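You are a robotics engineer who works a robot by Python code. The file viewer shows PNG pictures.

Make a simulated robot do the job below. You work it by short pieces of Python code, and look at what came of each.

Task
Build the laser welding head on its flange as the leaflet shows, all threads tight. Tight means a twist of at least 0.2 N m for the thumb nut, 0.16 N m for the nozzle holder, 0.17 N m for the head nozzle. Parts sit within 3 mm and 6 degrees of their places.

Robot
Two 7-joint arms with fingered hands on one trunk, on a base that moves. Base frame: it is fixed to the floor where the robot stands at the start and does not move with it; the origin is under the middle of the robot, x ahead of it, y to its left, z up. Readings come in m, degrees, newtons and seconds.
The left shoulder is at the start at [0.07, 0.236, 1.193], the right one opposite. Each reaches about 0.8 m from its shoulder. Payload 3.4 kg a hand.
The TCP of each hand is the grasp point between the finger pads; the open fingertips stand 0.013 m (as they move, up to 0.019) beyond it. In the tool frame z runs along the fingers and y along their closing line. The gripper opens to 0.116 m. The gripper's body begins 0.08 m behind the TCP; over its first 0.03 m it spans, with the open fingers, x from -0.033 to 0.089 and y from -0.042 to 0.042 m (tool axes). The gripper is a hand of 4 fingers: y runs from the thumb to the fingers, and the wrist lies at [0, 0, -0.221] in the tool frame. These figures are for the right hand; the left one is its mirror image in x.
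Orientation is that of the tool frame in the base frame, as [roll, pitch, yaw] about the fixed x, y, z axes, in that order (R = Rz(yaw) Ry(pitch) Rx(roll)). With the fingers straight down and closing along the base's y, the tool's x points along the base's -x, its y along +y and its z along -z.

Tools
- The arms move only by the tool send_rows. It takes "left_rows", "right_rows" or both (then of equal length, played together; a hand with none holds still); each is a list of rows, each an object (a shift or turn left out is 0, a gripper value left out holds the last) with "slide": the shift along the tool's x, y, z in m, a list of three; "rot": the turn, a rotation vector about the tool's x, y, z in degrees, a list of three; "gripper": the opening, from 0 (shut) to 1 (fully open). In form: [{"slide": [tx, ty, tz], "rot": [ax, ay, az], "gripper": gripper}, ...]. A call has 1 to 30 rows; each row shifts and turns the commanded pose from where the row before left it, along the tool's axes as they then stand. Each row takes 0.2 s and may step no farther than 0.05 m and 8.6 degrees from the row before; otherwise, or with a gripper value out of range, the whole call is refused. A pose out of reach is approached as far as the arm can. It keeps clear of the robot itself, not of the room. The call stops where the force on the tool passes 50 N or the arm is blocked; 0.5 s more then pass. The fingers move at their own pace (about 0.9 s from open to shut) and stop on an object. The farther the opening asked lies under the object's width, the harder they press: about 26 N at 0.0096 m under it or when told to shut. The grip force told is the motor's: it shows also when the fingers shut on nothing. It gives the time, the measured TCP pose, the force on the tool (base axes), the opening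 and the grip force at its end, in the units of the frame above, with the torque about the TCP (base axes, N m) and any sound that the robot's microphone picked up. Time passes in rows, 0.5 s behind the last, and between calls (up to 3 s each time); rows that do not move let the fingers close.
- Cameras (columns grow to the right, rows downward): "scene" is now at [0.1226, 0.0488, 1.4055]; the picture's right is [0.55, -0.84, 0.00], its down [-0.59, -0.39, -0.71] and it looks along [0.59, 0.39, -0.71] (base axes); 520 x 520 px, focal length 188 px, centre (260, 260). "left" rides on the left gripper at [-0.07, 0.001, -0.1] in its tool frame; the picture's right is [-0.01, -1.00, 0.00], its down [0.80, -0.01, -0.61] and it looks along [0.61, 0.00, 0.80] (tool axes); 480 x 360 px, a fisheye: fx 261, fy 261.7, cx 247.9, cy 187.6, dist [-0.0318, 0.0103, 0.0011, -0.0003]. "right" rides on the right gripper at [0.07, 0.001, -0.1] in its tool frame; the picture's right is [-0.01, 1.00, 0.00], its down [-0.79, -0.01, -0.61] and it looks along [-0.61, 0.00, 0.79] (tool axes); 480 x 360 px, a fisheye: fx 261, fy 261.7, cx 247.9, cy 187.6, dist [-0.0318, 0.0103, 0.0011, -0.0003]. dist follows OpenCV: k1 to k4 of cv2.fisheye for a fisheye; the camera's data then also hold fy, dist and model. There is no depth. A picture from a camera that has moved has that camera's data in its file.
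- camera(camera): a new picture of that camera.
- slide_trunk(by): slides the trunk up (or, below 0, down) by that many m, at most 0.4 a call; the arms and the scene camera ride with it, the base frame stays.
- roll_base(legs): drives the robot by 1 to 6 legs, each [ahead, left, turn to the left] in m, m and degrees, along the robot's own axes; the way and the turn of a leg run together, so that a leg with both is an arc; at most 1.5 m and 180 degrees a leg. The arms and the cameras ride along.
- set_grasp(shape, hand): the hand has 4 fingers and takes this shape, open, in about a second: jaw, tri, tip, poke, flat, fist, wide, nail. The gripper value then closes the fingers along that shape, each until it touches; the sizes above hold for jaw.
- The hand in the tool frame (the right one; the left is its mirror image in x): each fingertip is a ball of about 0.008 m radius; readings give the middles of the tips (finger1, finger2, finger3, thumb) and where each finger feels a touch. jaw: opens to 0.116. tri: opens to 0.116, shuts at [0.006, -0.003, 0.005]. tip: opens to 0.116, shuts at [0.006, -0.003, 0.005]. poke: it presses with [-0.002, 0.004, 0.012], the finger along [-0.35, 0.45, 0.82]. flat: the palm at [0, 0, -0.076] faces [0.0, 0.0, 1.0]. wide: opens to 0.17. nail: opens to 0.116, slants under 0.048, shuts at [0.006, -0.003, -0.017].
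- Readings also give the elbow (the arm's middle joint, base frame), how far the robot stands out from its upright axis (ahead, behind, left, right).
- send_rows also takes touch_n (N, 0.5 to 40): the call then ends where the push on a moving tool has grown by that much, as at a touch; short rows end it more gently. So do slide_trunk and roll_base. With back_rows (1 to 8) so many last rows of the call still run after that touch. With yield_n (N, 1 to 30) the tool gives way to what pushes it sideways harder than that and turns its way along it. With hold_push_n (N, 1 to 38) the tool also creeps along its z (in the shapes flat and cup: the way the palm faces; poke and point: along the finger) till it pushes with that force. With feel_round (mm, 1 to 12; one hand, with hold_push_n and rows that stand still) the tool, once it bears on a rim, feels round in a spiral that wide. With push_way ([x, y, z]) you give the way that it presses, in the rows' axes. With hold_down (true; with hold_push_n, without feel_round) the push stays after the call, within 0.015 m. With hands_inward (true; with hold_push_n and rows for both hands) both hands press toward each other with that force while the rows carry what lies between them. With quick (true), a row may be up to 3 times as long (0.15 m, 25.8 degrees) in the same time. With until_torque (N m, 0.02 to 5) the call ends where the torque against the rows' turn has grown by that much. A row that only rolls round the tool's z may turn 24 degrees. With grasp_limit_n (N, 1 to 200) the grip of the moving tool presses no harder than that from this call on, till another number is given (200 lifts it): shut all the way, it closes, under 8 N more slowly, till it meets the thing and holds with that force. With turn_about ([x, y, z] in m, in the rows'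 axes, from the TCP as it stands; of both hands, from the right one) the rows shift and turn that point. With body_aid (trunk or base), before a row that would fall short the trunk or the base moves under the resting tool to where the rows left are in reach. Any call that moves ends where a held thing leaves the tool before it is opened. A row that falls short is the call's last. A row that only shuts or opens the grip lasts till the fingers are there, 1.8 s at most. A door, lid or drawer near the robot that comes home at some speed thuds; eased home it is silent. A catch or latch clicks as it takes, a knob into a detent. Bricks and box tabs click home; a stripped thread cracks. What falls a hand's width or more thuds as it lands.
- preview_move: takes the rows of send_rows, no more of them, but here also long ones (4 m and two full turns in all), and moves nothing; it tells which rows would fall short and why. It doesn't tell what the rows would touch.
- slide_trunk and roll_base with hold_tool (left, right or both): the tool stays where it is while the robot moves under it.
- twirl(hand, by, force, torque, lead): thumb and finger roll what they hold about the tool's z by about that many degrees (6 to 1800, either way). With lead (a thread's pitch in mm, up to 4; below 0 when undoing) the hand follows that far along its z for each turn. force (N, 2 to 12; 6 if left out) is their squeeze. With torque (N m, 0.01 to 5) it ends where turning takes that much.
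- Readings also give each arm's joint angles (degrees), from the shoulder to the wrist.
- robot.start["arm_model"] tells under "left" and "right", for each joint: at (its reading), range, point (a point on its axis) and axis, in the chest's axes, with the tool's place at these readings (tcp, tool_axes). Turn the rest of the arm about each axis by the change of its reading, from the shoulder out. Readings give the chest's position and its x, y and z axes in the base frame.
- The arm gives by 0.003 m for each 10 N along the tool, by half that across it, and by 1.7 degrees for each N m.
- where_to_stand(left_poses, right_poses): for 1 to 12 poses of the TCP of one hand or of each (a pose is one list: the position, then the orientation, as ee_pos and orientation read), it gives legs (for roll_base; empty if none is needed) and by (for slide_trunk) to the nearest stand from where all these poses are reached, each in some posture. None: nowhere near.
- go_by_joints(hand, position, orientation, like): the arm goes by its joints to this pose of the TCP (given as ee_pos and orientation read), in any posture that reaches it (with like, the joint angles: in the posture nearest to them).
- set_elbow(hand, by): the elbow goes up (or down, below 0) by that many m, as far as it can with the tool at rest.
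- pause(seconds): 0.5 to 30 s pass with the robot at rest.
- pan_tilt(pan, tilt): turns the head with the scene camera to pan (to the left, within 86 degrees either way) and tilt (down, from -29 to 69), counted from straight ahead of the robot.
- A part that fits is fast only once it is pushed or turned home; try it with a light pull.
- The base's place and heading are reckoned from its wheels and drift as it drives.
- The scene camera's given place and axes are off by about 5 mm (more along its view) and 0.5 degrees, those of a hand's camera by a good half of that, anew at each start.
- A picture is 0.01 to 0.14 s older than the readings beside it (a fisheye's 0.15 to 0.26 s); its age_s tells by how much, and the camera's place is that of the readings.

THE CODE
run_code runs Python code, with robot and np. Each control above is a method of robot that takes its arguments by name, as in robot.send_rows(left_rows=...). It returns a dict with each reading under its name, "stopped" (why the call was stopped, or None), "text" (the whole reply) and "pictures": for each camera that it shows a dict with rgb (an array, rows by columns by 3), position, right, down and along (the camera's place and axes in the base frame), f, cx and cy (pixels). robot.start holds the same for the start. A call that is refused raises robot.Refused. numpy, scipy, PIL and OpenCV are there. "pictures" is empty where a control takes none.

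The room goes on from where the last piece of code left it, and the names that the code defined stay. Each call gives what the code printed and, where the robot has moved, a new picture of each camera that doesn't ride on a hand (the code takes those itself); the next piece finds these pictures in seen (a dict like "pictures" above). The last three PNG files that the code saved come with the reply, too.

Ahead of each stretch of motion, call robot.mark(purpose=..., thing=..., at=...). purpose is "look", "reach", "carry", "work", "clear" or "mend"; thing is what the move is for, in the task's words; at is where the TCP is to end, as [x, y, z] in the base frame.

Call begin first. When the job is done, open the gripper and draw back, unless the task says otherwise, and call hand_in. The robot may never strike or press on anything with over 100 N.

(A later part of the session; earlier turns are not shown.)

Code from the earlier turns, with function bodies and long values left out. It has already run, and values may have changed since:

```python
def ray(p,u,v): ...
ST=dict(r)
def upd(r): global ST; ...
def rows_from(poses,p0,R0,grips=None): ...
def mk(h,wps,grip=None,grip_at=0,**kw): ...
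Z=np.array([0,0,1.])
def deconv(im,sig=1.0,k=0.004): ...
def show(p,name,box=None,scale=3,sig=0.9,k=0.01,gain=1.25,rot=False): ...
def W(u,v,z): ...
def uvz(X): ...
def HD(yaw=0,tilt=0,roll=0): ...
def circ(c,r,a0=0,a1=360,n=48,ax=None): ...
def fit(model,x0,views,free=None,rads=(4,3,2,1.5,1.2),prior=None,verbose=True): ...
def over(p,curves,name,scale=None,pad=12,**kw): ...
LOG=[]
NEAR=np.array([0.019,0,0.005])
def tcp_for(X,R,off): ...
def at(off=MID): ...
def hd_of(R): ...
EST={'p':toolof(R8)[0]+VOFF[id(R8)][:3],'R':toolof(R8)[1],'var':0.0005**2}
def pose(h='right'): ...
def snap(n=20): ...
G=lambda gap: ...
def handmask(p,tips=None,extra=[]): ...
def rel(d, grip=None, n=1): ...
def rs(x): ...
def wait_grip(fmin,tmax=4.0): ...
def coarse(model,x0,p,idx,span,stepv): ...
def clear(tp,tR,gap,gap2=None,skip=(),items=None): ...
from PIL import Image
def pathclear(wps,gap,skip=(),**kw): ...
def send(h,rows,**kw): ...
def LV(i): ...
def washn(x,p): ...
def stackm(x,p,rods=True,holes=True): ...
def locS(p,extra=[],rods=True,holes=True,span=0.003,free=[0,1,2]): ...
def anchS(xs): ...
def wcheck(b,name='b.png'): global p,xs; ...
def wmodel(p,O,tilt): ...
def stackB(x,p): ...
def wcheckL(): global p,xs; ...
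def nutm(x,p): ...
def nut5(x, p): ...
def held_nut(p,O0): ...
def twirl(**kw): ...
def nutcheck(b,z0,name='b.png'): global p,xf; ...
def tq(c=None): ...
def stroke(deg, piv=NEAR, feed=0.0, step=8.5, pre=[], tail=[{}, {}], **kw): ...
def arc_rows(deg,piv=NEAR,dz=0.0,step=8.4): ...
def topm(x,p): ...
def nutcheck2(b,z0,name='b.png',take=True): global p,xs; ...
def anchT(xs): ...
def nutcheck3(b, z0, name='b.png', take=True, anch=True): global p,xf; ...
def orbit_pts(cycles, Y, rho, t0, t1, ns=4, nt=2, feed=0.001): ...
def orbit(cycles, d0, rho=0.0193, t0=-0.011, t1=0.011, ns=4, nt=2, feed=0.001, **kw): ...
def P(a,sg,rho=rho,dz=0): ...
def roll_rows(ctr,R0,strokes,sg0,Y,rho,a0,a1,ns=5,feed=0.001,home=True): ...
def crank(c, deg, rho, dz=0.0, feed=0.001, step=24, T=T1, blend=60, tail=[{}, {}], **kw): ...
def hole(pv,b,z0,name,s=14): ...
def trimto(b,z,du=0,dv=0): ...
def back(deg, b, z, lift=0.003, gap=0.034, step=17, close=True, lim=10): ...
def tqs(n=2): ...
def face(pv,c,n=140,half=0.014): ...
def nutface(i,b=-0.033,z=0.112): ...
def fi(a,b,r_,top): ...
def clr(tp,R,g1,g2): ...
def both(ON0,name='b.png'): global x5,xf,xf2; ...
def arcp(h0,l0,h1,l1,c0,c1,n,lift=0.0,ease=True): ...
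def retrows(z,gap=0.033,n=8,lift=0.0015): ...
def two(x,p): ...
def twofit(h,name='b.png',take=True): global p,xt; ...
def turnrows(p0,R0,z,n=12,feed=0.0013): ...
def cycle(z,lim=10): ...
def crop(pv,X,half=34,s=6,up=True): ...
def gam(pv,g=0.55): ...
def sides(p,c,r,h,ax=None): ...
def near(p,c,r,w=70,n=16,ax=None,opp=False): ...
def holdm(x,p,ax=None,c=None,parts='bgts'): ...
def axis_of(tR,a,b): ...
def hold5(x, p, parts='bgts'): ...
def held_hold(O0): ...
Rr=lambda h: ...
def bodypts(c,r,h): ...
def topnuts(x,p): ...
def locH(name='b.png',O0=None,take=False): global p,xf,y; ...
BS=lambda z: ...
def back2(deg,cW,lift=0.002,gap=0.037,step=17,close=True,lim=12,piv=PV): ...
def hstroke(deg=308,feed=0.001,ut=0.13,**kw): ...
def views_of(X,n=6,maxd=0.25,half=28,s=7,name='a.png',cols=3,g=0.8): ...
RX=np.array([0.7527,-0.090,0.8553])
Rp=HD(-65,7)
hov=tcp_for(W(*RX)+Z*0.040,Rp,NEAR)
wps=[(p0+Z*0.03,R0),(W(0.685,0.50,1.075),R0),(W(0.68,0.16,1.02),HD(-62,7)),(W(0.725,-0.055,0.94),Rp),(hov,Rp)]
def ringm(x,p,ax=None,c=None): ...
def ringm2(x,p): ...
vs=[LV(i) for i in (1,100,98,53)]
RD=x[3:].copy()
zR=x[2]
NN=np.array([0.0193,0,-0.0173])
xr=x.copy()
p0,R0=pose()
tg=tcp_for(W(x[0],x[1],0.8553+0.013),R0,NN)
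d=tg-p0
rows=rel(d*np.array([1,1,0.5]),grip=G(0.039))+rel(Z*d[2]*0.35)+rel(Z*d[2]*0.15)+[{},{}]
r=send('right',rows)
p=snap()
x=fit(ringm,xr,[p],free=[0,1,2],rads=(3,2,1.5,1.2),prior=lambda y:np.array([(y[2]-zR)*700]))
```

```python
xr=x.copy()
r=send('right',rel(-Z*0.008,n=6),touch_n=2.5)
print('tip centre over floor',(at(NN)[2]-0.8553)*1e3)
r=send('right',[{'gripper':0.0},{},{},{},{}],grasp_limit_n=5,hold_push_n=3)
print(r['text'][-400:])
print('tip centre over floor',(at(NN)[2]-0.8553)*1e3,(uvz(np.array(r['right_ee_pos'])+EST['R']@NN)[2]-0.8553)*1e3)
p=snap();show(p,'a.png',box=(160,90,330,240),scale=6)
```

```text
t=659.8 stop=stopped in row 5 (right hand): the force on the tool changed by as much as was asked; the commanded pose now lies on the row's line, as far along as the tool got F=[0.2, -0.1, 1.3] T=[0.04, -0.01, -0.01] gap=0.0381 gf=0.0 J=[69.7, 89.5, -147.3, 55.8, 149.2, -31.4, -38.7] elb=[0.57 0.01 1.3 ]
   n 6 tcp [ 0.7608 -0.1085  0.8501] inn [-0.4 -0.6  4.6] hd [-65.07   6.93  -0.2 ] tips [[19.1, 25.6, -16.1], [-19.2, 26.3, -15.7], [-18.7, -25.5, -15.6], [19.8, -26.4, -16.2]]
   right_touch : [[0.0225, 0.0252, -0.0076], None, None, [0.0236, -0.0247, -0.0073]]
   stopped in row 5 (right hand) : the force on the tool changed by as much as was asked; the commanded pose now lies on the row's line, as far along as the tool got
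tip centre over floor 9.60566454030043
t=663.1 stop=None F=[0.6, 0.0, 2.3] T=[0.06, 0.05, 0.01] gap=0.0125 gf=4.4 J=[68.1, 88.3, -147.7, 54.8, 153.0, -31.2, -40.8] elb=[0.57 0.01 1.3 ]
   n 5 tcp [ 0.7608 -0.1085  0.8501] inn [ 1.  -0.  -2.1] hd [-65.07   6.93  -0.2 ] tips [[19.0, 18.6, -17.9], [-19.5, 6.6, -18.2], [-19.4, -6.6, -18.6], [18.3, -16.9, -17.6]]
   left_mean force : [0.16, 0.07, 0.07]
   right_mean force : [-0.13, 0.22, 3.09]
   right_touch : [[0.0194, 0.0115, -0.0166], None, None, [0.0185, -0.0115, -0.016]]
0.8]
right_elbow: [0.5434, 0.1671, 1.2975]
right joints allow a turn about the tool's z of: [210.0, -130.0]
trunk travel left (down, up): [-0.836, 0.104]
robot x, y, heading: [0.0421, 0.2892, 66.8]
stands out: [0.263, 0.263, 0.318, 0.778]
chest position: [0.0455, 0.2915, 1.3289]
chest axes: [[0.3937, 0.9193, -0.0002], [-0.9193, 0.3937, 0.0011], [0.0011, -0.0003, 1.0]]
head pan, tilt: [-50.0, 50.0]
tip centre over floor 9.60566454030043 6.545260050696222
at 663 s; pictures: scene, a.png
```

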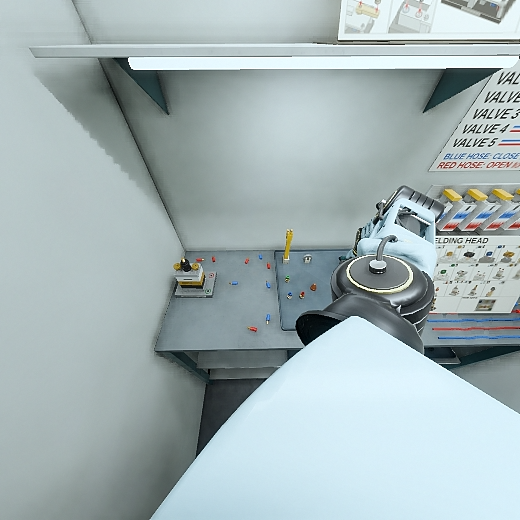

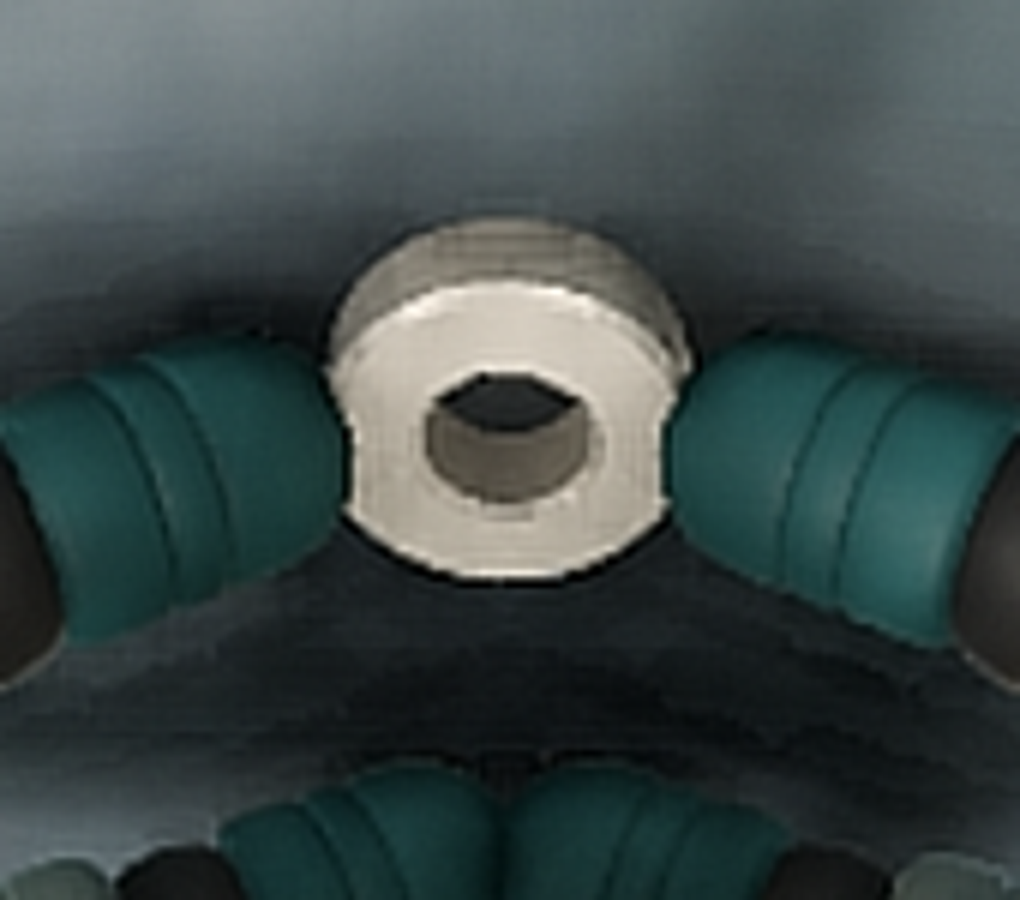

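```python
EST['p']=EST['p']-Z*0.0022
def ring5(x,p):
    A_=axis_of(p['tR'],x[3],x[4]);c=p['tp']+p['tR']@x[:3]
    return near(p,c-A_[:,2]*0.0002,RD[0],50,ax=A_)+near(p,c-A_[:,2]*0.0002,RD[0],55,ax=A_,opp=True)+[circ(c,RD[1],n=20,ax=A_)]+near(p,c-A_[:,2]*0.0072,RD[0],50,ax=A_)
def held_ring(O0,name='b.png'):
    p.pop('mask',None);y=coarse(ring5,np.array([*O0,0,0]),p,[0,1,2],[0.002]*3,[0.0005]*3)
    y=fit(ring5,y,[p],free=[0,1,2,3],rads=(2,1.5,1.2),prior=lambda y:np.array([(y[0]-O0[0])*500]));print('ring',(y[:3]*1e3).round(2),y[3:].round(1));over(p,ring5(y,p),name,pad=25);return y
OR0=np.array([0.0193,0,-0.0167]);y0=held_ring(OR0,'a.png')
robot.mark(purpose='carry',thing='ceramic ring',at=(EST['p']+Z*0.016).tolist())
r=send('right',rel(Z*0.016,n=2)+[{},{}])
p=snap();y=held_ring(y0[:3])
```

```text
med|res| 0.09 n 67 / 68
ring [ 19.31   0.51 -17.26] [0.2 0. ]
t=664.3 stop=stopped in row 4 (right hand): the held thing left the tool; the commanded pose is now the measured one F=[0.5, 0.1, -0.2] T=[0.0, -0.01, 0.03] gap=0.0013 gf=0.1 J=[72.0, 93.8, -142.8, 58.4, 137.6, -33.4, -32.8] elb=[ 0.56 -0.01  1.31]
   n 4 tcp [ 0.7613 -0.1078  0.8618] inn [ 0.5  0.7 -2. ] hd [-65.06   6.82  -0.2 ] tips [[19.6, 11.2, -17.3], [-18.9, 7.1, -15.9], [-18.6, -7.1, -15.5], [19.7, -10.5, -17.4]]
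   left_mean force : [-0.16, 0.18, -0.15]
   right_mean force : [0.34, 0.3, 0.64]
   stopped in row 4 (right hand) : the held thing left the tool; the commanded pose is now the measured one
  med|res| 0.14 n 33 / 68
ring [ 20.31   0.69 -13.37] [-2.5  0. ]
at 664 s; pictures: scene, a.png, b.png
```

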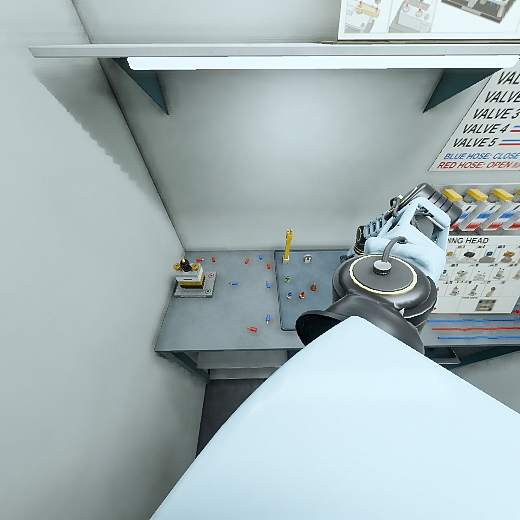

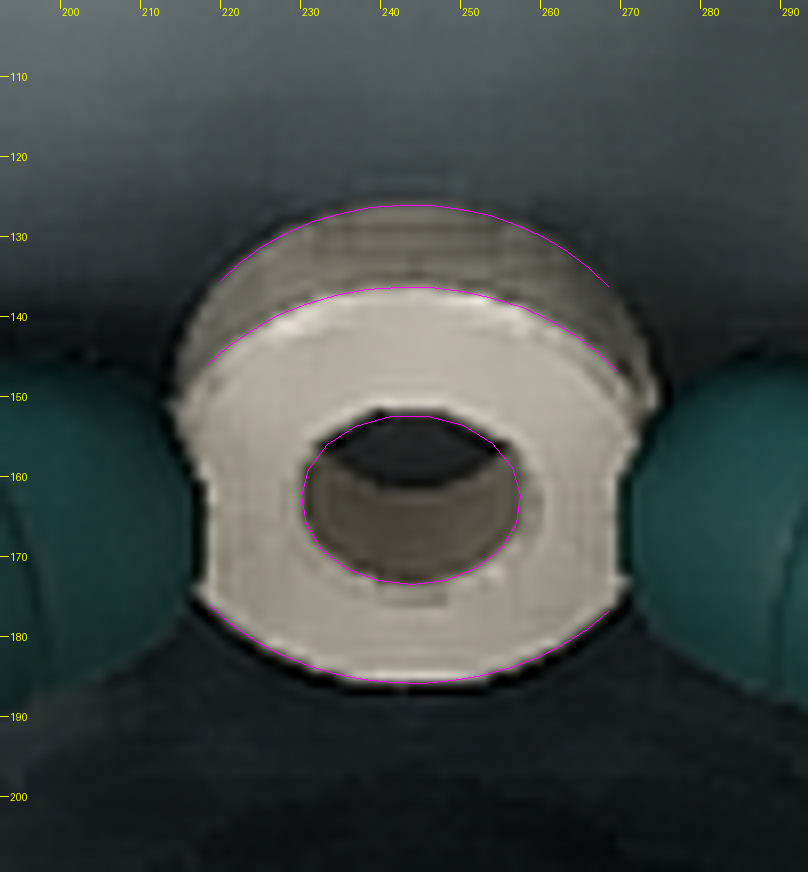

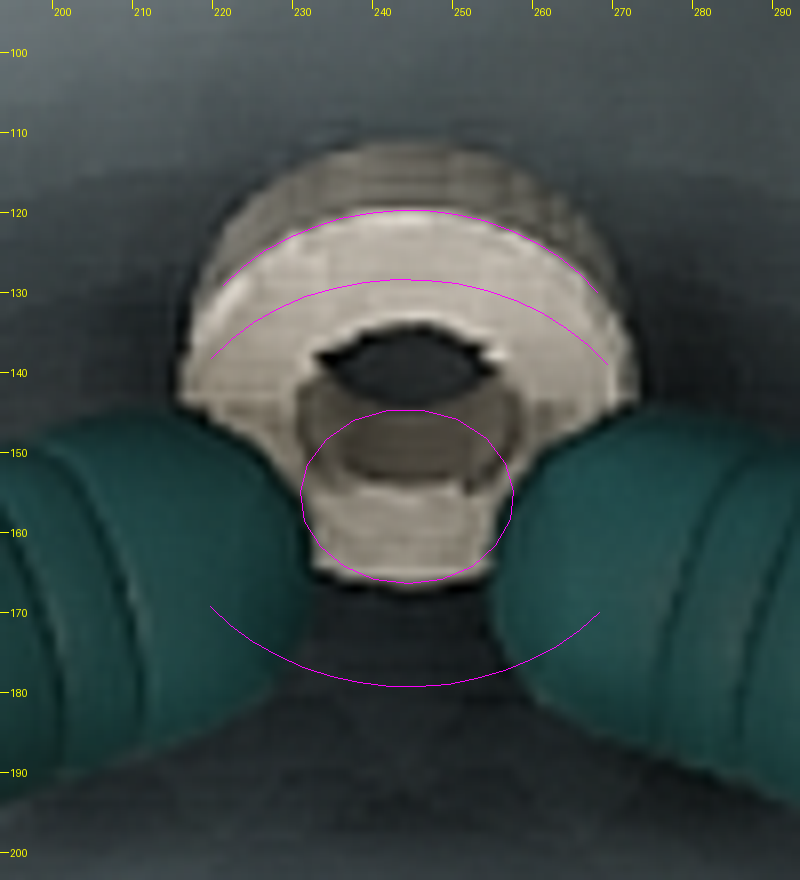

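```python
def ontool(pv,px,py,x0):
    o,dv=ray(pv,px,py);o=pv['tR'].T@(o-pv['tp']);dv=pv['tR'].T@dv;t=(x0-o[0])/dv[0];return ((o+t*dv)*1e3).round(1)
pv=LV(len(LOG)-4);print(len(LOG),pv['raw']['st']['time'] if 'raw' in pv else '')
for nm,(a,b_) in dict(tip=(455,408),j3=(345,460),j2=(140,530),tipR=(768,408),j3R=(875,460),j2R=(1090,508)).items(): print(nm,ontool(pv,a/2.5,b_/2.5,0.0193))
for nm,(a,b_) in dict(tip=(482,572),j3=(397,625),nail0=(462,537),nail1=(488,531)).items(): print('far',nm,ontool(pv,a/2.5,b_/2.5,-0.0193 if 'nail' not in nm else -0.0153))
p=snap();print(ST['right_fingertips'])
S=Image.new('RGB',(1400,1120))
for k,i in enumerate((len(LOG)-5,len(LOG)-4,len(LOG)-3,len(LOG)-1)):
    d=(255*np.clip(deconv(LV(i)['f32'],0.9,0.01)/255.,0,1)**0.5).astype(np.uint8)
    S.paste(Image.fromarray(d).crop((140,195,340,275)).resize((1400,560),Image.BICUBIC).crop((0,0,1400,280)),(0,280*k))
S.save('a.png')
```

```text
171 657.0
tip [ 19.3 -23.7 -16.4]
j3 [ 19.3 -38.  -29.7]
j2 [ 19.3 -68.3 -46.2]
tipR [ 19.3  25.  -17.1]
j3R [ 19.3  38.5 -30.6]
j2R [ 19.3  72.4 -42.7]
far tip [-19.3 -25.  -14.7]
far j3 [-19.3 -39.4 -28.8]
far nail0 [-15.3 -29.4  -9. ]
far nail1 [-15.3 -24.4  -7.2]
[[0.0196, 0.0112, -0.0173], [-0.0189, 0.0071, -0.0159], [-0.0186, -0.0071, -0.0155], [0.0197, -0.0105, -0.0174]]
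at 664 s; pictures: a.png
```

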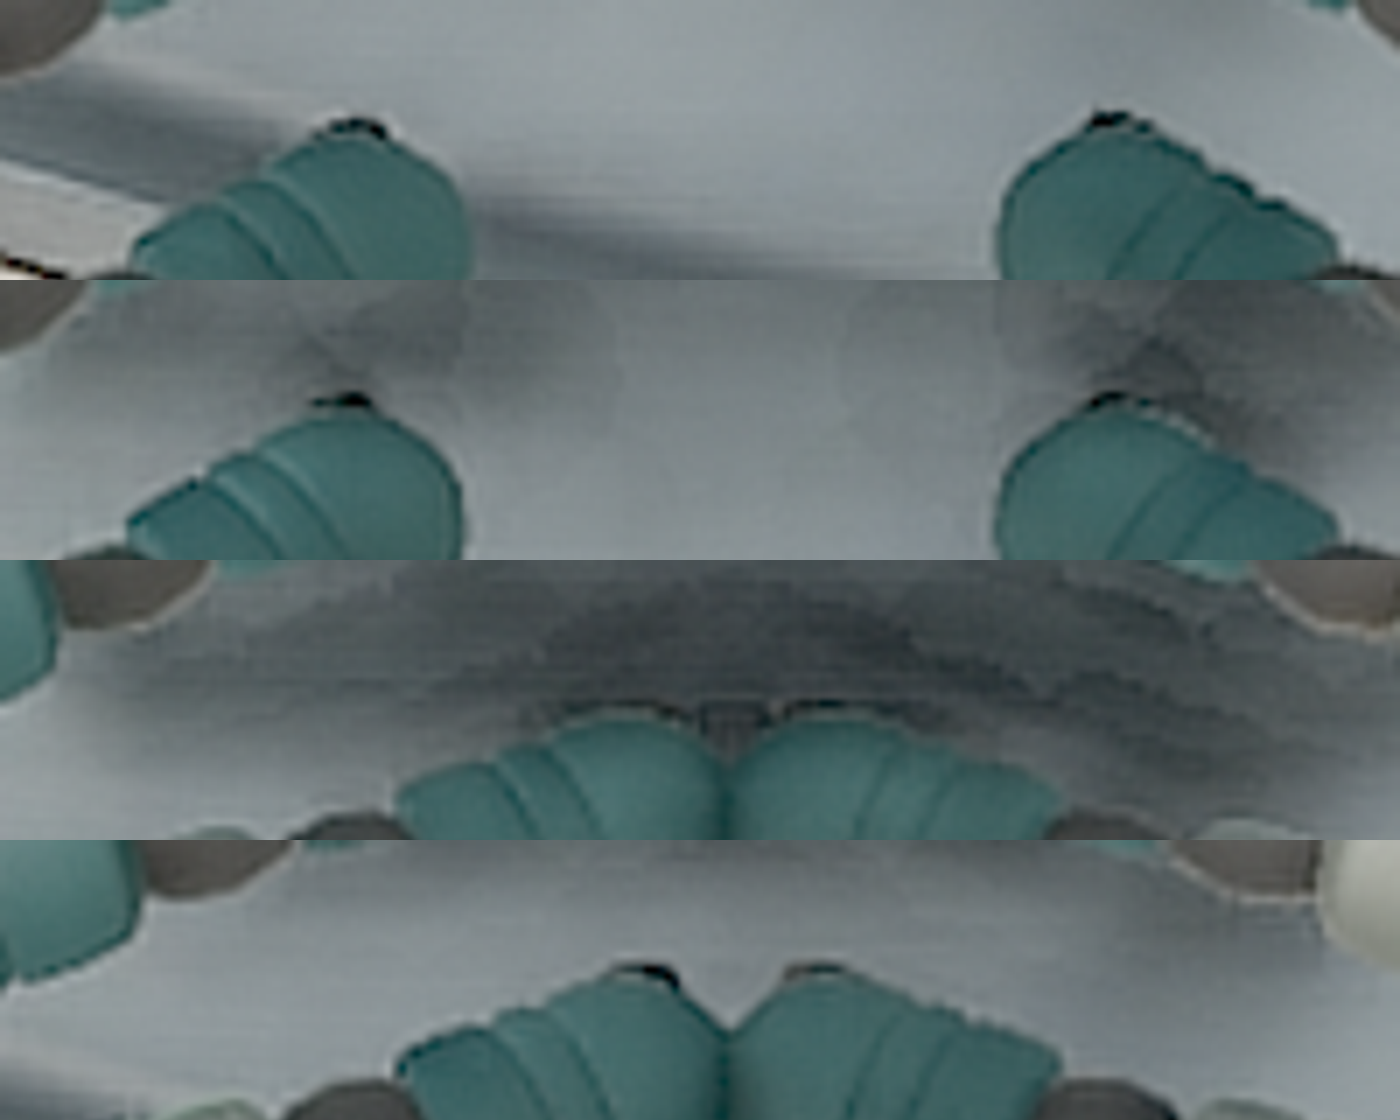

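```python
p.pop('mask',None)
xq=fit(lambda x,q:near(q,W(*x[:3]),RD[0],60)+near(q,W(x[0],x[1],0.8555),RD[0],55)+near(q,W(*x[:3]),RD[1],60),xr,[p],free=[0,1,2],rads=(3,2,1.5,1.2),prior=lambda y:np.array([(y[2]-zR)*700]));print(xq.round(4),(at(NN)-xq[:3])*1e3)
p0,R0=pose();Rn=HD(hd_of(R0)[0],4.5)
tg=tcp_for(W(xq[0],xq[1],xq[2]+0.0045),Rn,NN)
robot.mark(purpose='mend',thing='ceramic ring',at=(tg-Z*0.003).tolist())
r=send('right',[{'gripper':G(0.0355)}]+rows_from([((p0+tg)/2,HD(hd_of(R0)[0],5.7)),(tg,Rn)],p0,R0,[None]*2)+[{},{}])
p=snap();p.pop('mask',None)
x=fit(ringm,xq,[p],free=[0,1,2],rads=(3,2,1.5,1.2),prior=lambda y:np.array([(y[2]-zR)*700]));print(x.round(4),(at(NN)-x[:3])*1e3);xr=x.copy()
over(p,ringm(x,p),'b.png',pad=50)
```

```text
med|res| 0.13 n 47 / 48
[ 0.7534 -0.0892  0.8625  0.0121  0.0052] [-1.03685171  0.71400738 14.23871414]
t=666.1 stop=None F=[-0.1, 0.7, 0.0] T=[-0.03, 0.0, 0.07] gap=0.036 gf=0.1 J=[66.4, 87.6, -147.8, 52.6, 160.2, -33.5, -46.5] elb=[0.57 0.01 1.29]
   n 5 tcp [ 0.7622 -0.1077  0.851 ] inn [ 0.2  0.4 -0.6] hd [-65.15   4.83   0.14] tips [[19.0, 24.6, -16.2], [-19.3, 24.6, -17.4], [-19.0, -24.6, -15.9], [18.3, -24.4, -17.2]]
   left_mean force : [-0.13, 0.34, 0.16]
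   right_mean force : [0.43, 0.18, -0.85]
  med|res| 0.16 n 58 / 60
[ 0.7528 -0.0889  0.8629  0.0121  0.0052] [ 0.69769624 -0.02955564  3.67211282]
at 666 s; pictures: scene, b.png
```

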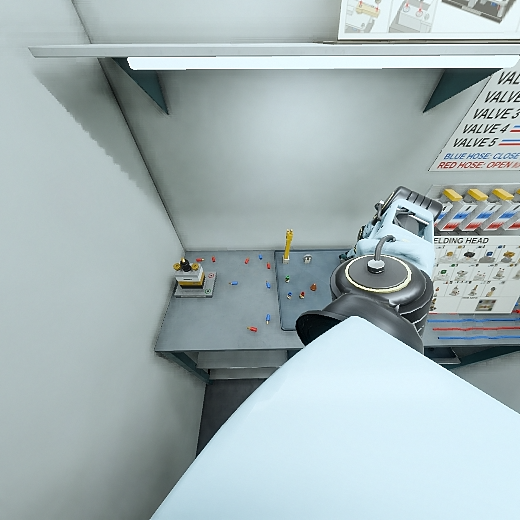

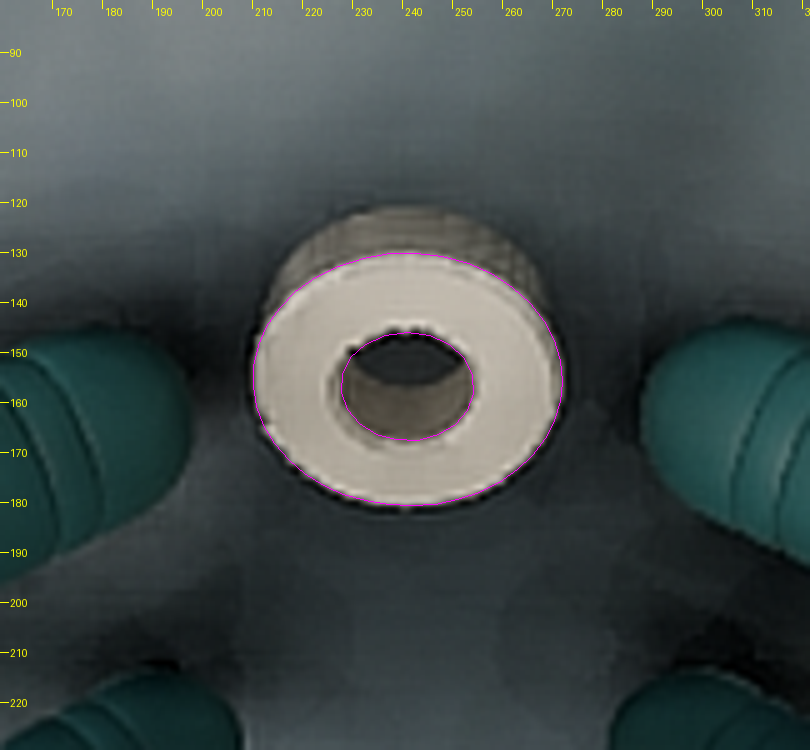

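```python
print(robot.preview_move(right_rows=rel(-Z*0.012,n=4))['text'][:100])
r=send('right',rel(W(-0.0006,0,0)-W(0,0,0))+rel(-Z*0.005,n=6),touch_n=1.5)
r=send('right',[{'gripper':0.0},{},{},{}],grasp_limit_n=2)
wait_grip(1.5,2)
p=snap();y0=held_ring(OR0,'a.png')
```

```text
every row is in reach
right fingertips at the last pose, as now bent (base frame): [[0.767, 0.145, 0
t=667.9 stop=stopped in row 6 (right hand): the force on the tool changed by as much as was asked; the commanded pose now lies on the row's line, as far along as the tool got F=[0.1, -0.5, 0.6] T=[0.03, -0.02, -0.02] gap=0.0348 gf=0.1 J=[65.3, 87.0, -147.7, 52.3, 162.0, -33.3, -47.5] elb=[0.57 0.01 1.3 ]
   n 7 tcp [ 0.7617 -0.108   0.8486] inn [ 0.1 -0.3  2.6] hd [-65.18   4.77   0.15] tips [[18.9, 24.9, -17.1], [-19.3, 24.6, -17.4], [-19.0, -24.6, -15.9], [18.3, -24.4, -17.2]]
   right_touch : [[0.0225, 0.0236, -0.0086], None, None, None]
   stopped in row 6 (right hand) : the force on the tool changed by as much as was asked; the commanded pose now lies on the row's line, as far along as the tool got
t=669.6 stop=None F=[-0.2, 0.6, 0.1] T=[-0.01, -0.01, 0.01] gap=0.0127 gf=2.3 J=[65.2, 86.9, -147.7, 52.2, 162.3, -33.3, -47.6] elb=[0.57 0.01 1.3 ]
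   n 4 tcp [ 0.7617 -0.108   0.8486] inn [ 0.  -0.4 -0.1] hd [-65.18   4.77   0.15] tips [[19.3, 19.6, -17.1], [-18.1, 6.4, -17.0], [-18.9, -6.2, -16.2], [19.6, -18.2, -17.0]]
   left_mean force : [-0.27, 0.07, 0.06]
   right_mean force : [-0.17, -0.02, 0.67]
   right_touch : [[0.0186, 0.0115, -0.0163], None, None, [0.019, -0.0123, -0.0164]]
  grip 2.3 gap 0.0127 t 0.0 tips [[19.3, 19.6, -17.1], [-18.1, 6.4, -17.0], [-18.9, -6.2, -16.2], [19.6, -18.2, -17.0]] touch [[0.0186, 0.0115, -0.0163], None, None, [0.019, -0.0123, -0.0164]] F [-0.2, 0.6, 0.1]
  med|res| 0.16 n 66 / 68
ring [ 19.85   0.81 -16.28] [0.3 0. ]
at 670 s; pictures: scene, a.png
```

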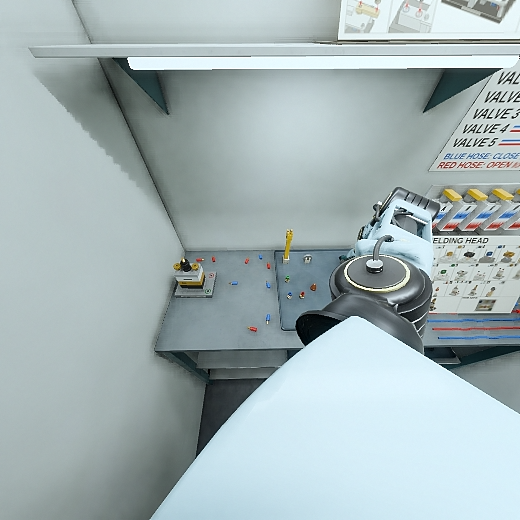

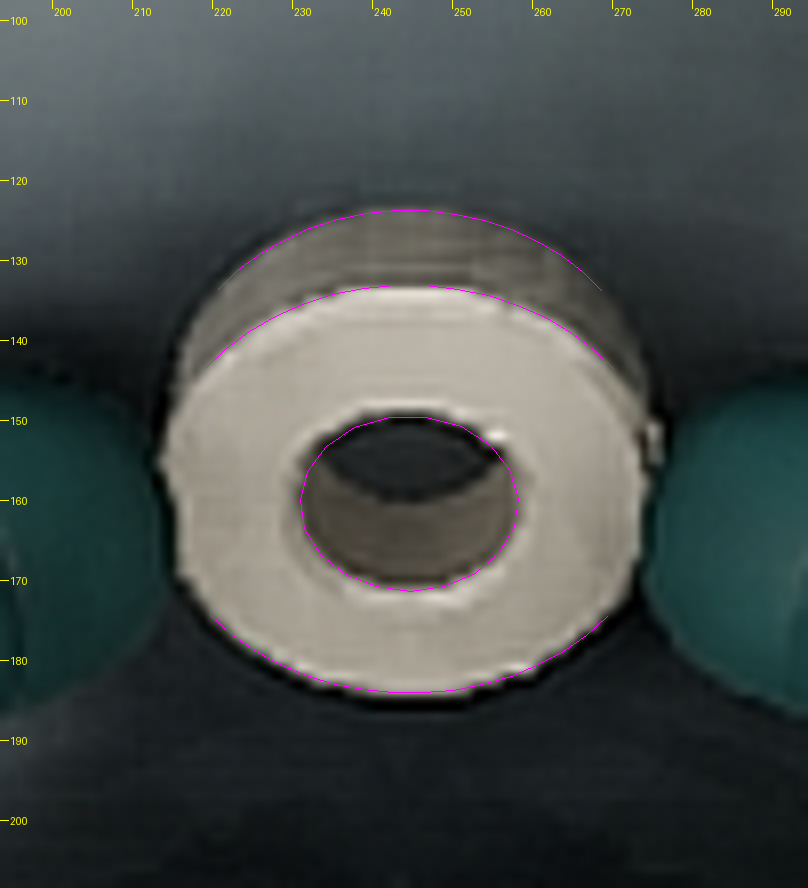

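```python
r=send('right',rel(-Z*0.006,n=4)+[{},{}],touch_n=14)
p=snap();y1=held_ring(y0[:3],'a.png');show(p,'b.png',box=(100,110,390,260),scale=4)
```

```text
t=671.0 stop=None F=[1.6, 0.2, 9.4] T=[0.17, 0.18, -0.05] gap=0.0138 gf=1.9 J=[57.0, 86.0, -140.7, 50.7, 164.8, -33.8, -49.1] elb=[0.57 0.01 1.29]
   n 6 tcp [ 0.7605 -0.1078  0.8468] inn [-1.2  0.2  4.2] hd [-65.31   4.64   0.13] tips [[18.9, 19.3, -18.4], [-19.2, 6.8, -18.3], [-18.9, -6.5, -18.1], [19.2, -17.1, -17.9]]
   left_mean force : [0.11, 0.31, -0.15]
   right_mean force : [1.63, -0.12, 9.27]
   right_touch : [[0.0213, 0.0139, -0.0127], None, None, [0.0206, -0.0125, -0.0128]]
  med|res| 0.12 n 65 / 68
ring [ 19.74   1.11 -17.71] [0.1 0. ]
at 671 s; pictures: scene, a.png, b.png
```

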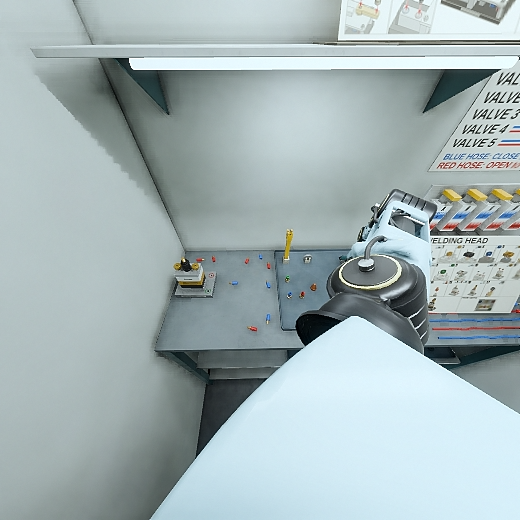

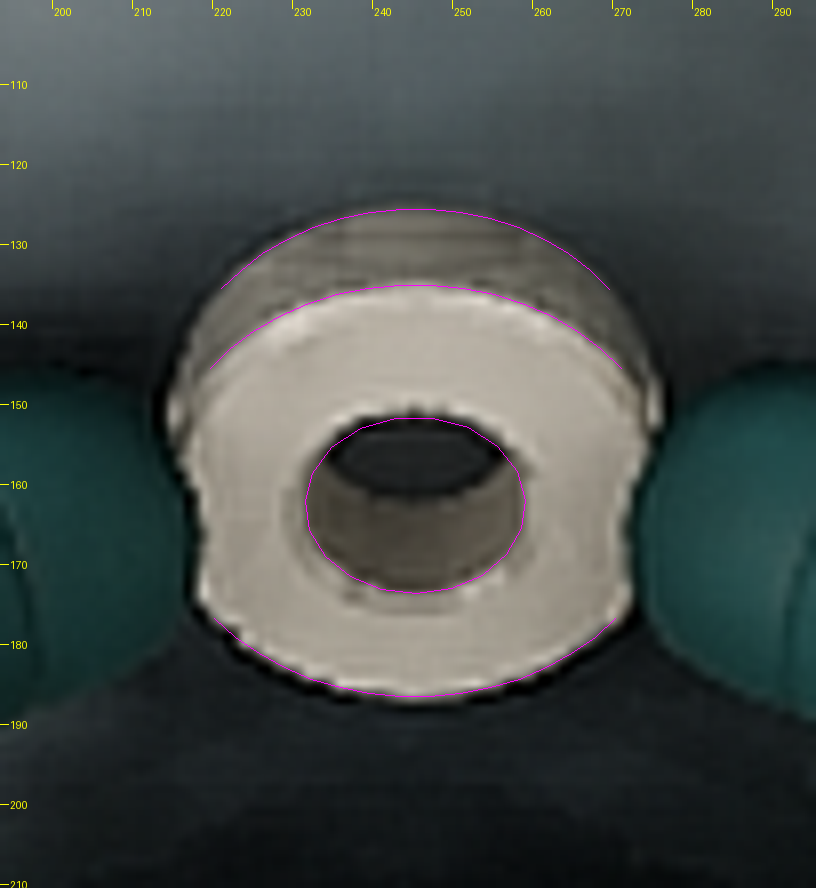

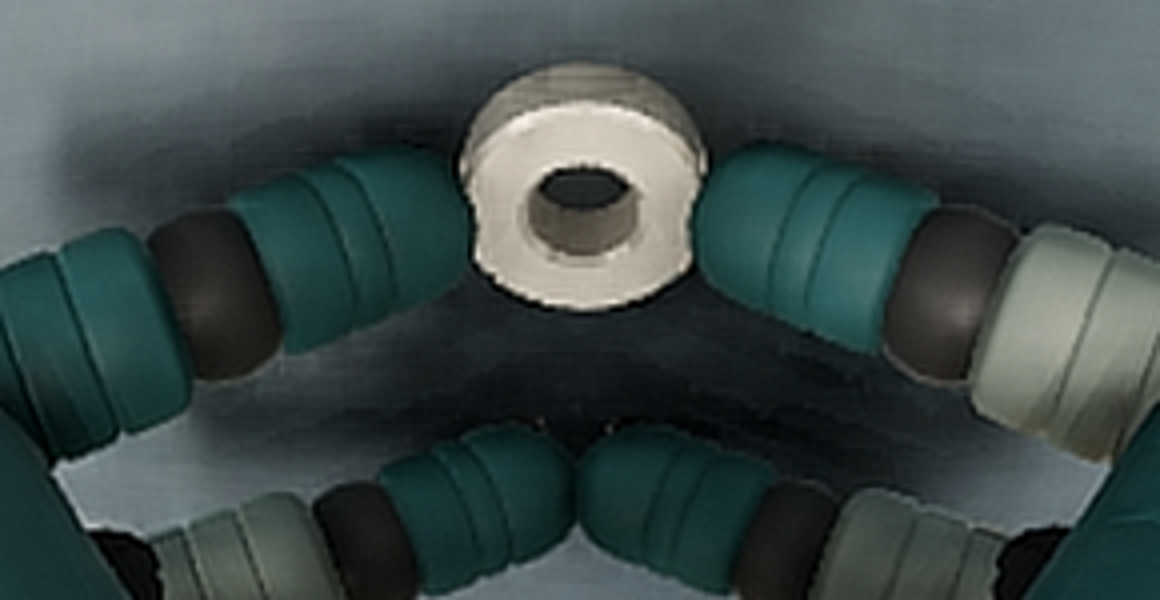

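```python
r=send('right',[{'gripper':0.0},{},{},{},{},{}],grasp_limit_n=14)
p=snap();y2=held_ring(y1[:3],'a.png');show(p,'b.png',box=(100,110,390,260),scale=4)
```

```text
t=672.3 stop=None F=[0.8, -0.5, 8.1] T=[0.13, 0.13, -0.01] gap=0.0119 gf=14.3 J=[56.8, 86.0, -140.6, 50.8, 164.7, -33.8, -49.1] elb=[0.57 0.01 1.29]
   n 6 tcp [ 0.7605 -0.1078  0.8468] inn [-0.2 -0.1 -0.3] hd [-65.31   4.64   0.13] tips [[19.2, 17.2, -19.3], [-18.8, 5.4, -19.1], [-19.1, -5.3, -19.3], [18.8, -16.3, -19.5]]
   left_mean force : [0.12, 0.06, -0.08]
   right_mean force : [0.56, -0.11, 8.47]
   right_touch : [[0.0194, 0.0119, -0.0171], None, None, [0.0187, -0.0104, -0.0154]]
  med|res| 0.13 n 66 / 68
ring [ 19.74   0.95 -18.23] [0.4 0. ]
at 672 s; pictures: scene, a.png, b.png
```

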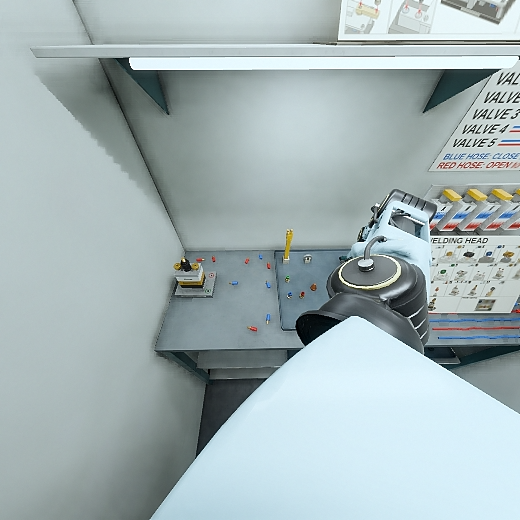

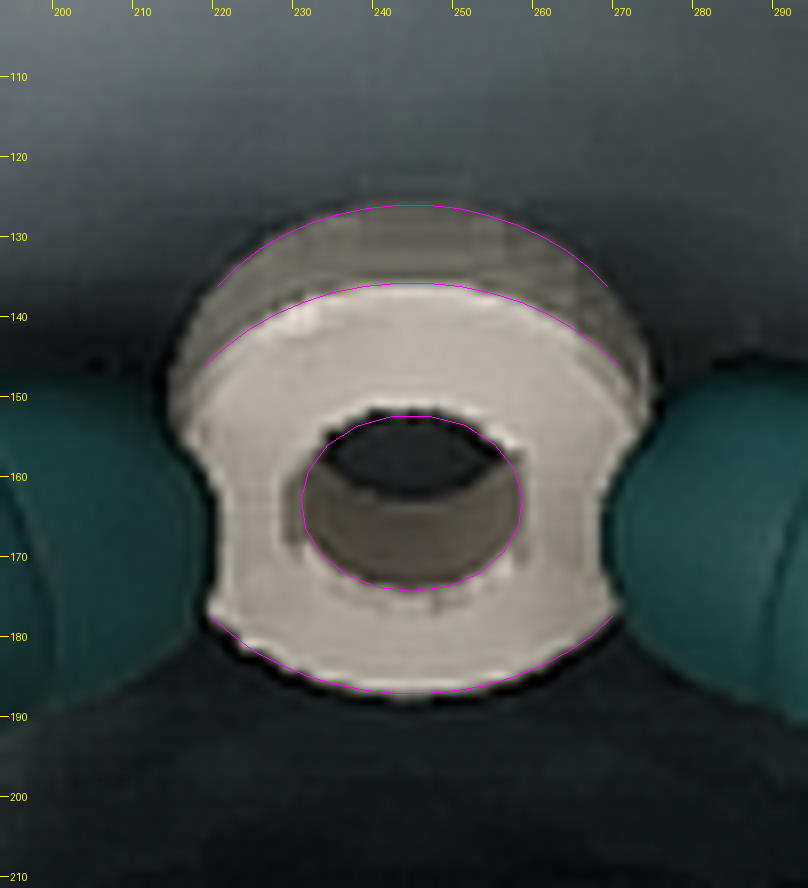

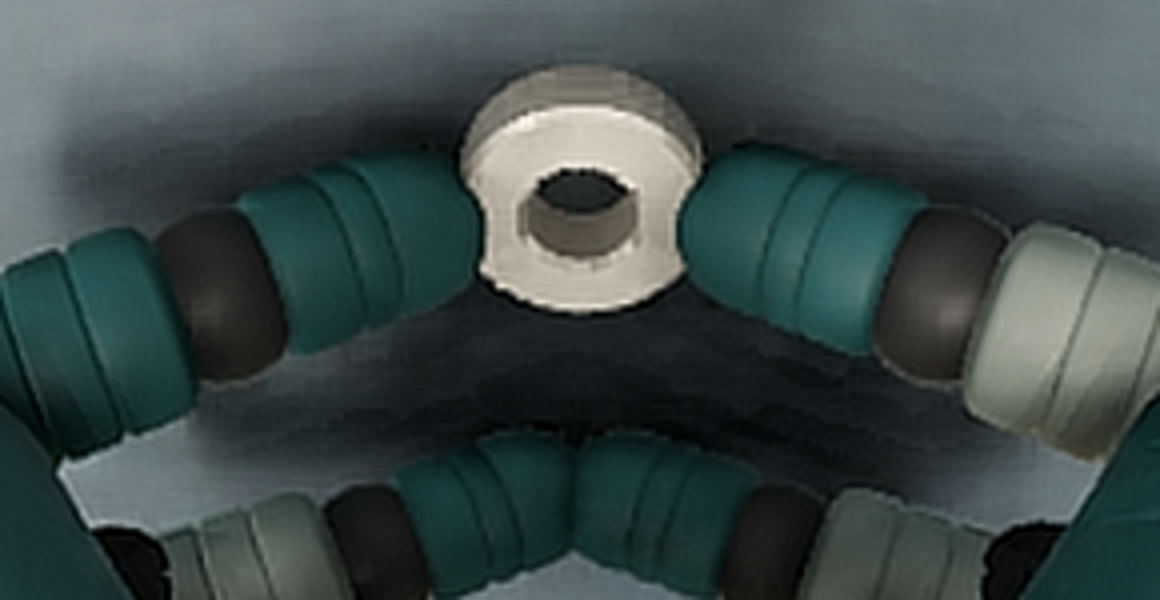

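```python
print(robot.preview_move(right_rows=rel(-Z*0.003,n=2))['text'][:100])
r=send('right',rel(-Z*0.0028,n=2)+[{},{'gripper':0.0},{},{},{},{}],grasp_limit_n=24)
p=snap();y3=held_ring(y2[:3],'a.png');show(p,'b.png',box=(100,110,390,260),scale=4)
```

```text
every row is in reach
right fingertips at the last pose, as now bent (base frame): [[0.76, 0.139, 0.
t=674.0 stop=None F=[2.6, -0.1, 13.9] T=[0.3, 0.19, -0.04] gap=0.0131 gf=5.1 J=[50.2, 86.0, -133.6, 50.2, 164.7, -34.0, -49.3] elb=[0.57 0.01 1.29]
   n 8 tcp [ 0.7605 -0.1081  0.8452] inn [-0.  -0.6  2.4] hd [-65.35   4.61   0.23] tips [[19.7, 16.0, -21.3], [-18.7, 5.5, -19.8], [-19.1, -5.3, -19.3], [18.8, -16.3, -19.5]]
   left_mean force : [-0.07, 0.14, -0.06]
   right_mean force : [1.78, 0.11, 14.24]
   right_touch : [[0.0192, 0.0117, -0.0173], None, None, [0.0198, -0.0121, -0.0156]]
  med|res| 0.11 n 61 / 68
ring [ 19.75   0.98 -18.45] [0.2 0. ]
at 674 s; pictures: scene, a.png, b.png
```

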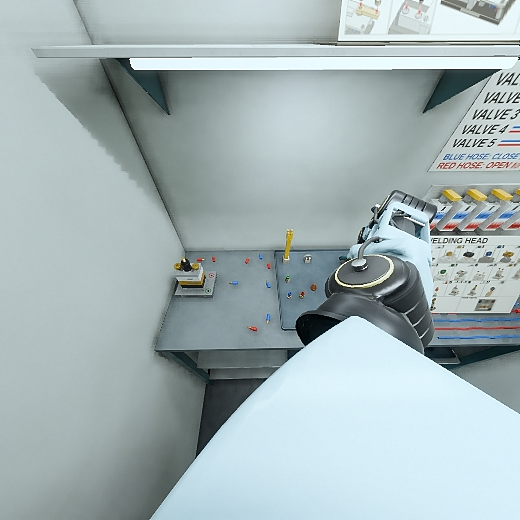

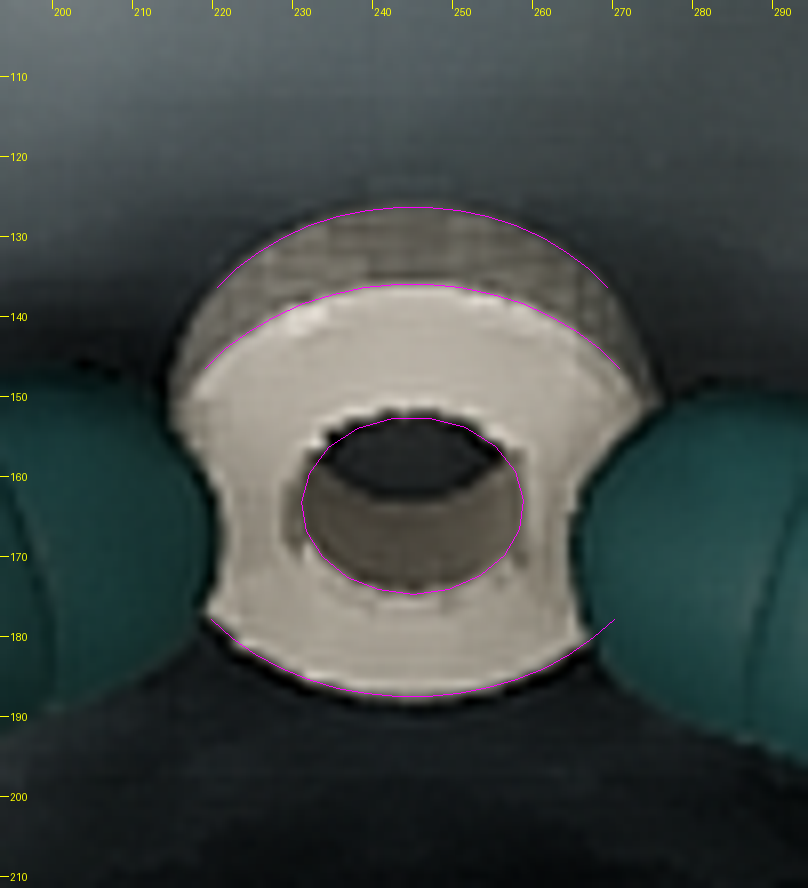

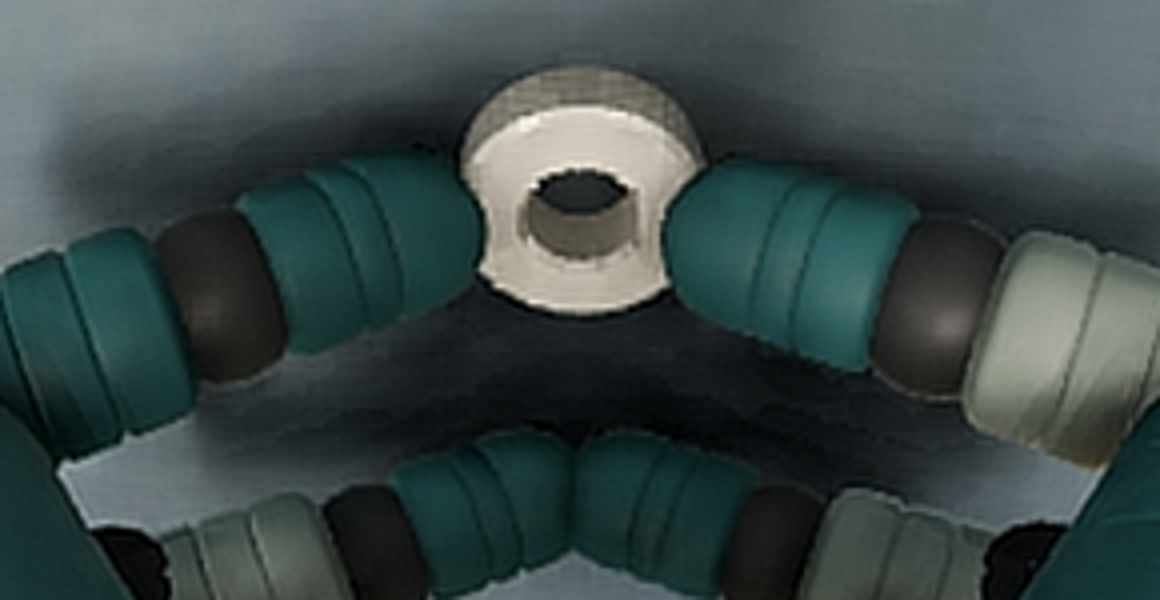

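```python
r=send('right',rel(Z*0.0085,n=4)+[{},{}],grasp_limit_n=6)
p=snap();show(p,'b.png',box=(160,100,330,230),scale=6)
try: y4=held_ring(y3[:3]+np.array([0,0,0.002]),'a.png')
except Exception as e: print(e)
```

```text
t=675.8 stop=None F=[-0.4, 0.9, 2.4] T=[0.08, -0.01, 0.04] gap=0.0116 gf=4.8 J=[52.0, 87.5, -133.1, 51.8, 160.4, -34.0, -47.0] elb=[0.57 0.   1.29]
   n 6 tcp [ 0.7618 -0.1078  0.8492] inn [ 1.3  0.3 -4.5] hd [-65.16   4.51   0.17] tips [[19.0, 17.2, -17.4], [-18.7, 5.5, -19.8], [-18.5, -5.9, -17.9], [18.9, -15.6, -18.1]]
   left_mean force : [0.02, -0.18, -0.03]
   right_mean force : [-0.31, -0.12, 2.23]
   right_touch : [[0.0186, 0.0114, -0.0151], None, None, [0.0187, -0.011, -0.0154]]
  med|res| 0.22 n 66 / 68
ring [ 19.75   0.96 -15.81] [-0.6  0. ]
at 676 s; pictures: scene, b.png, a.png
```

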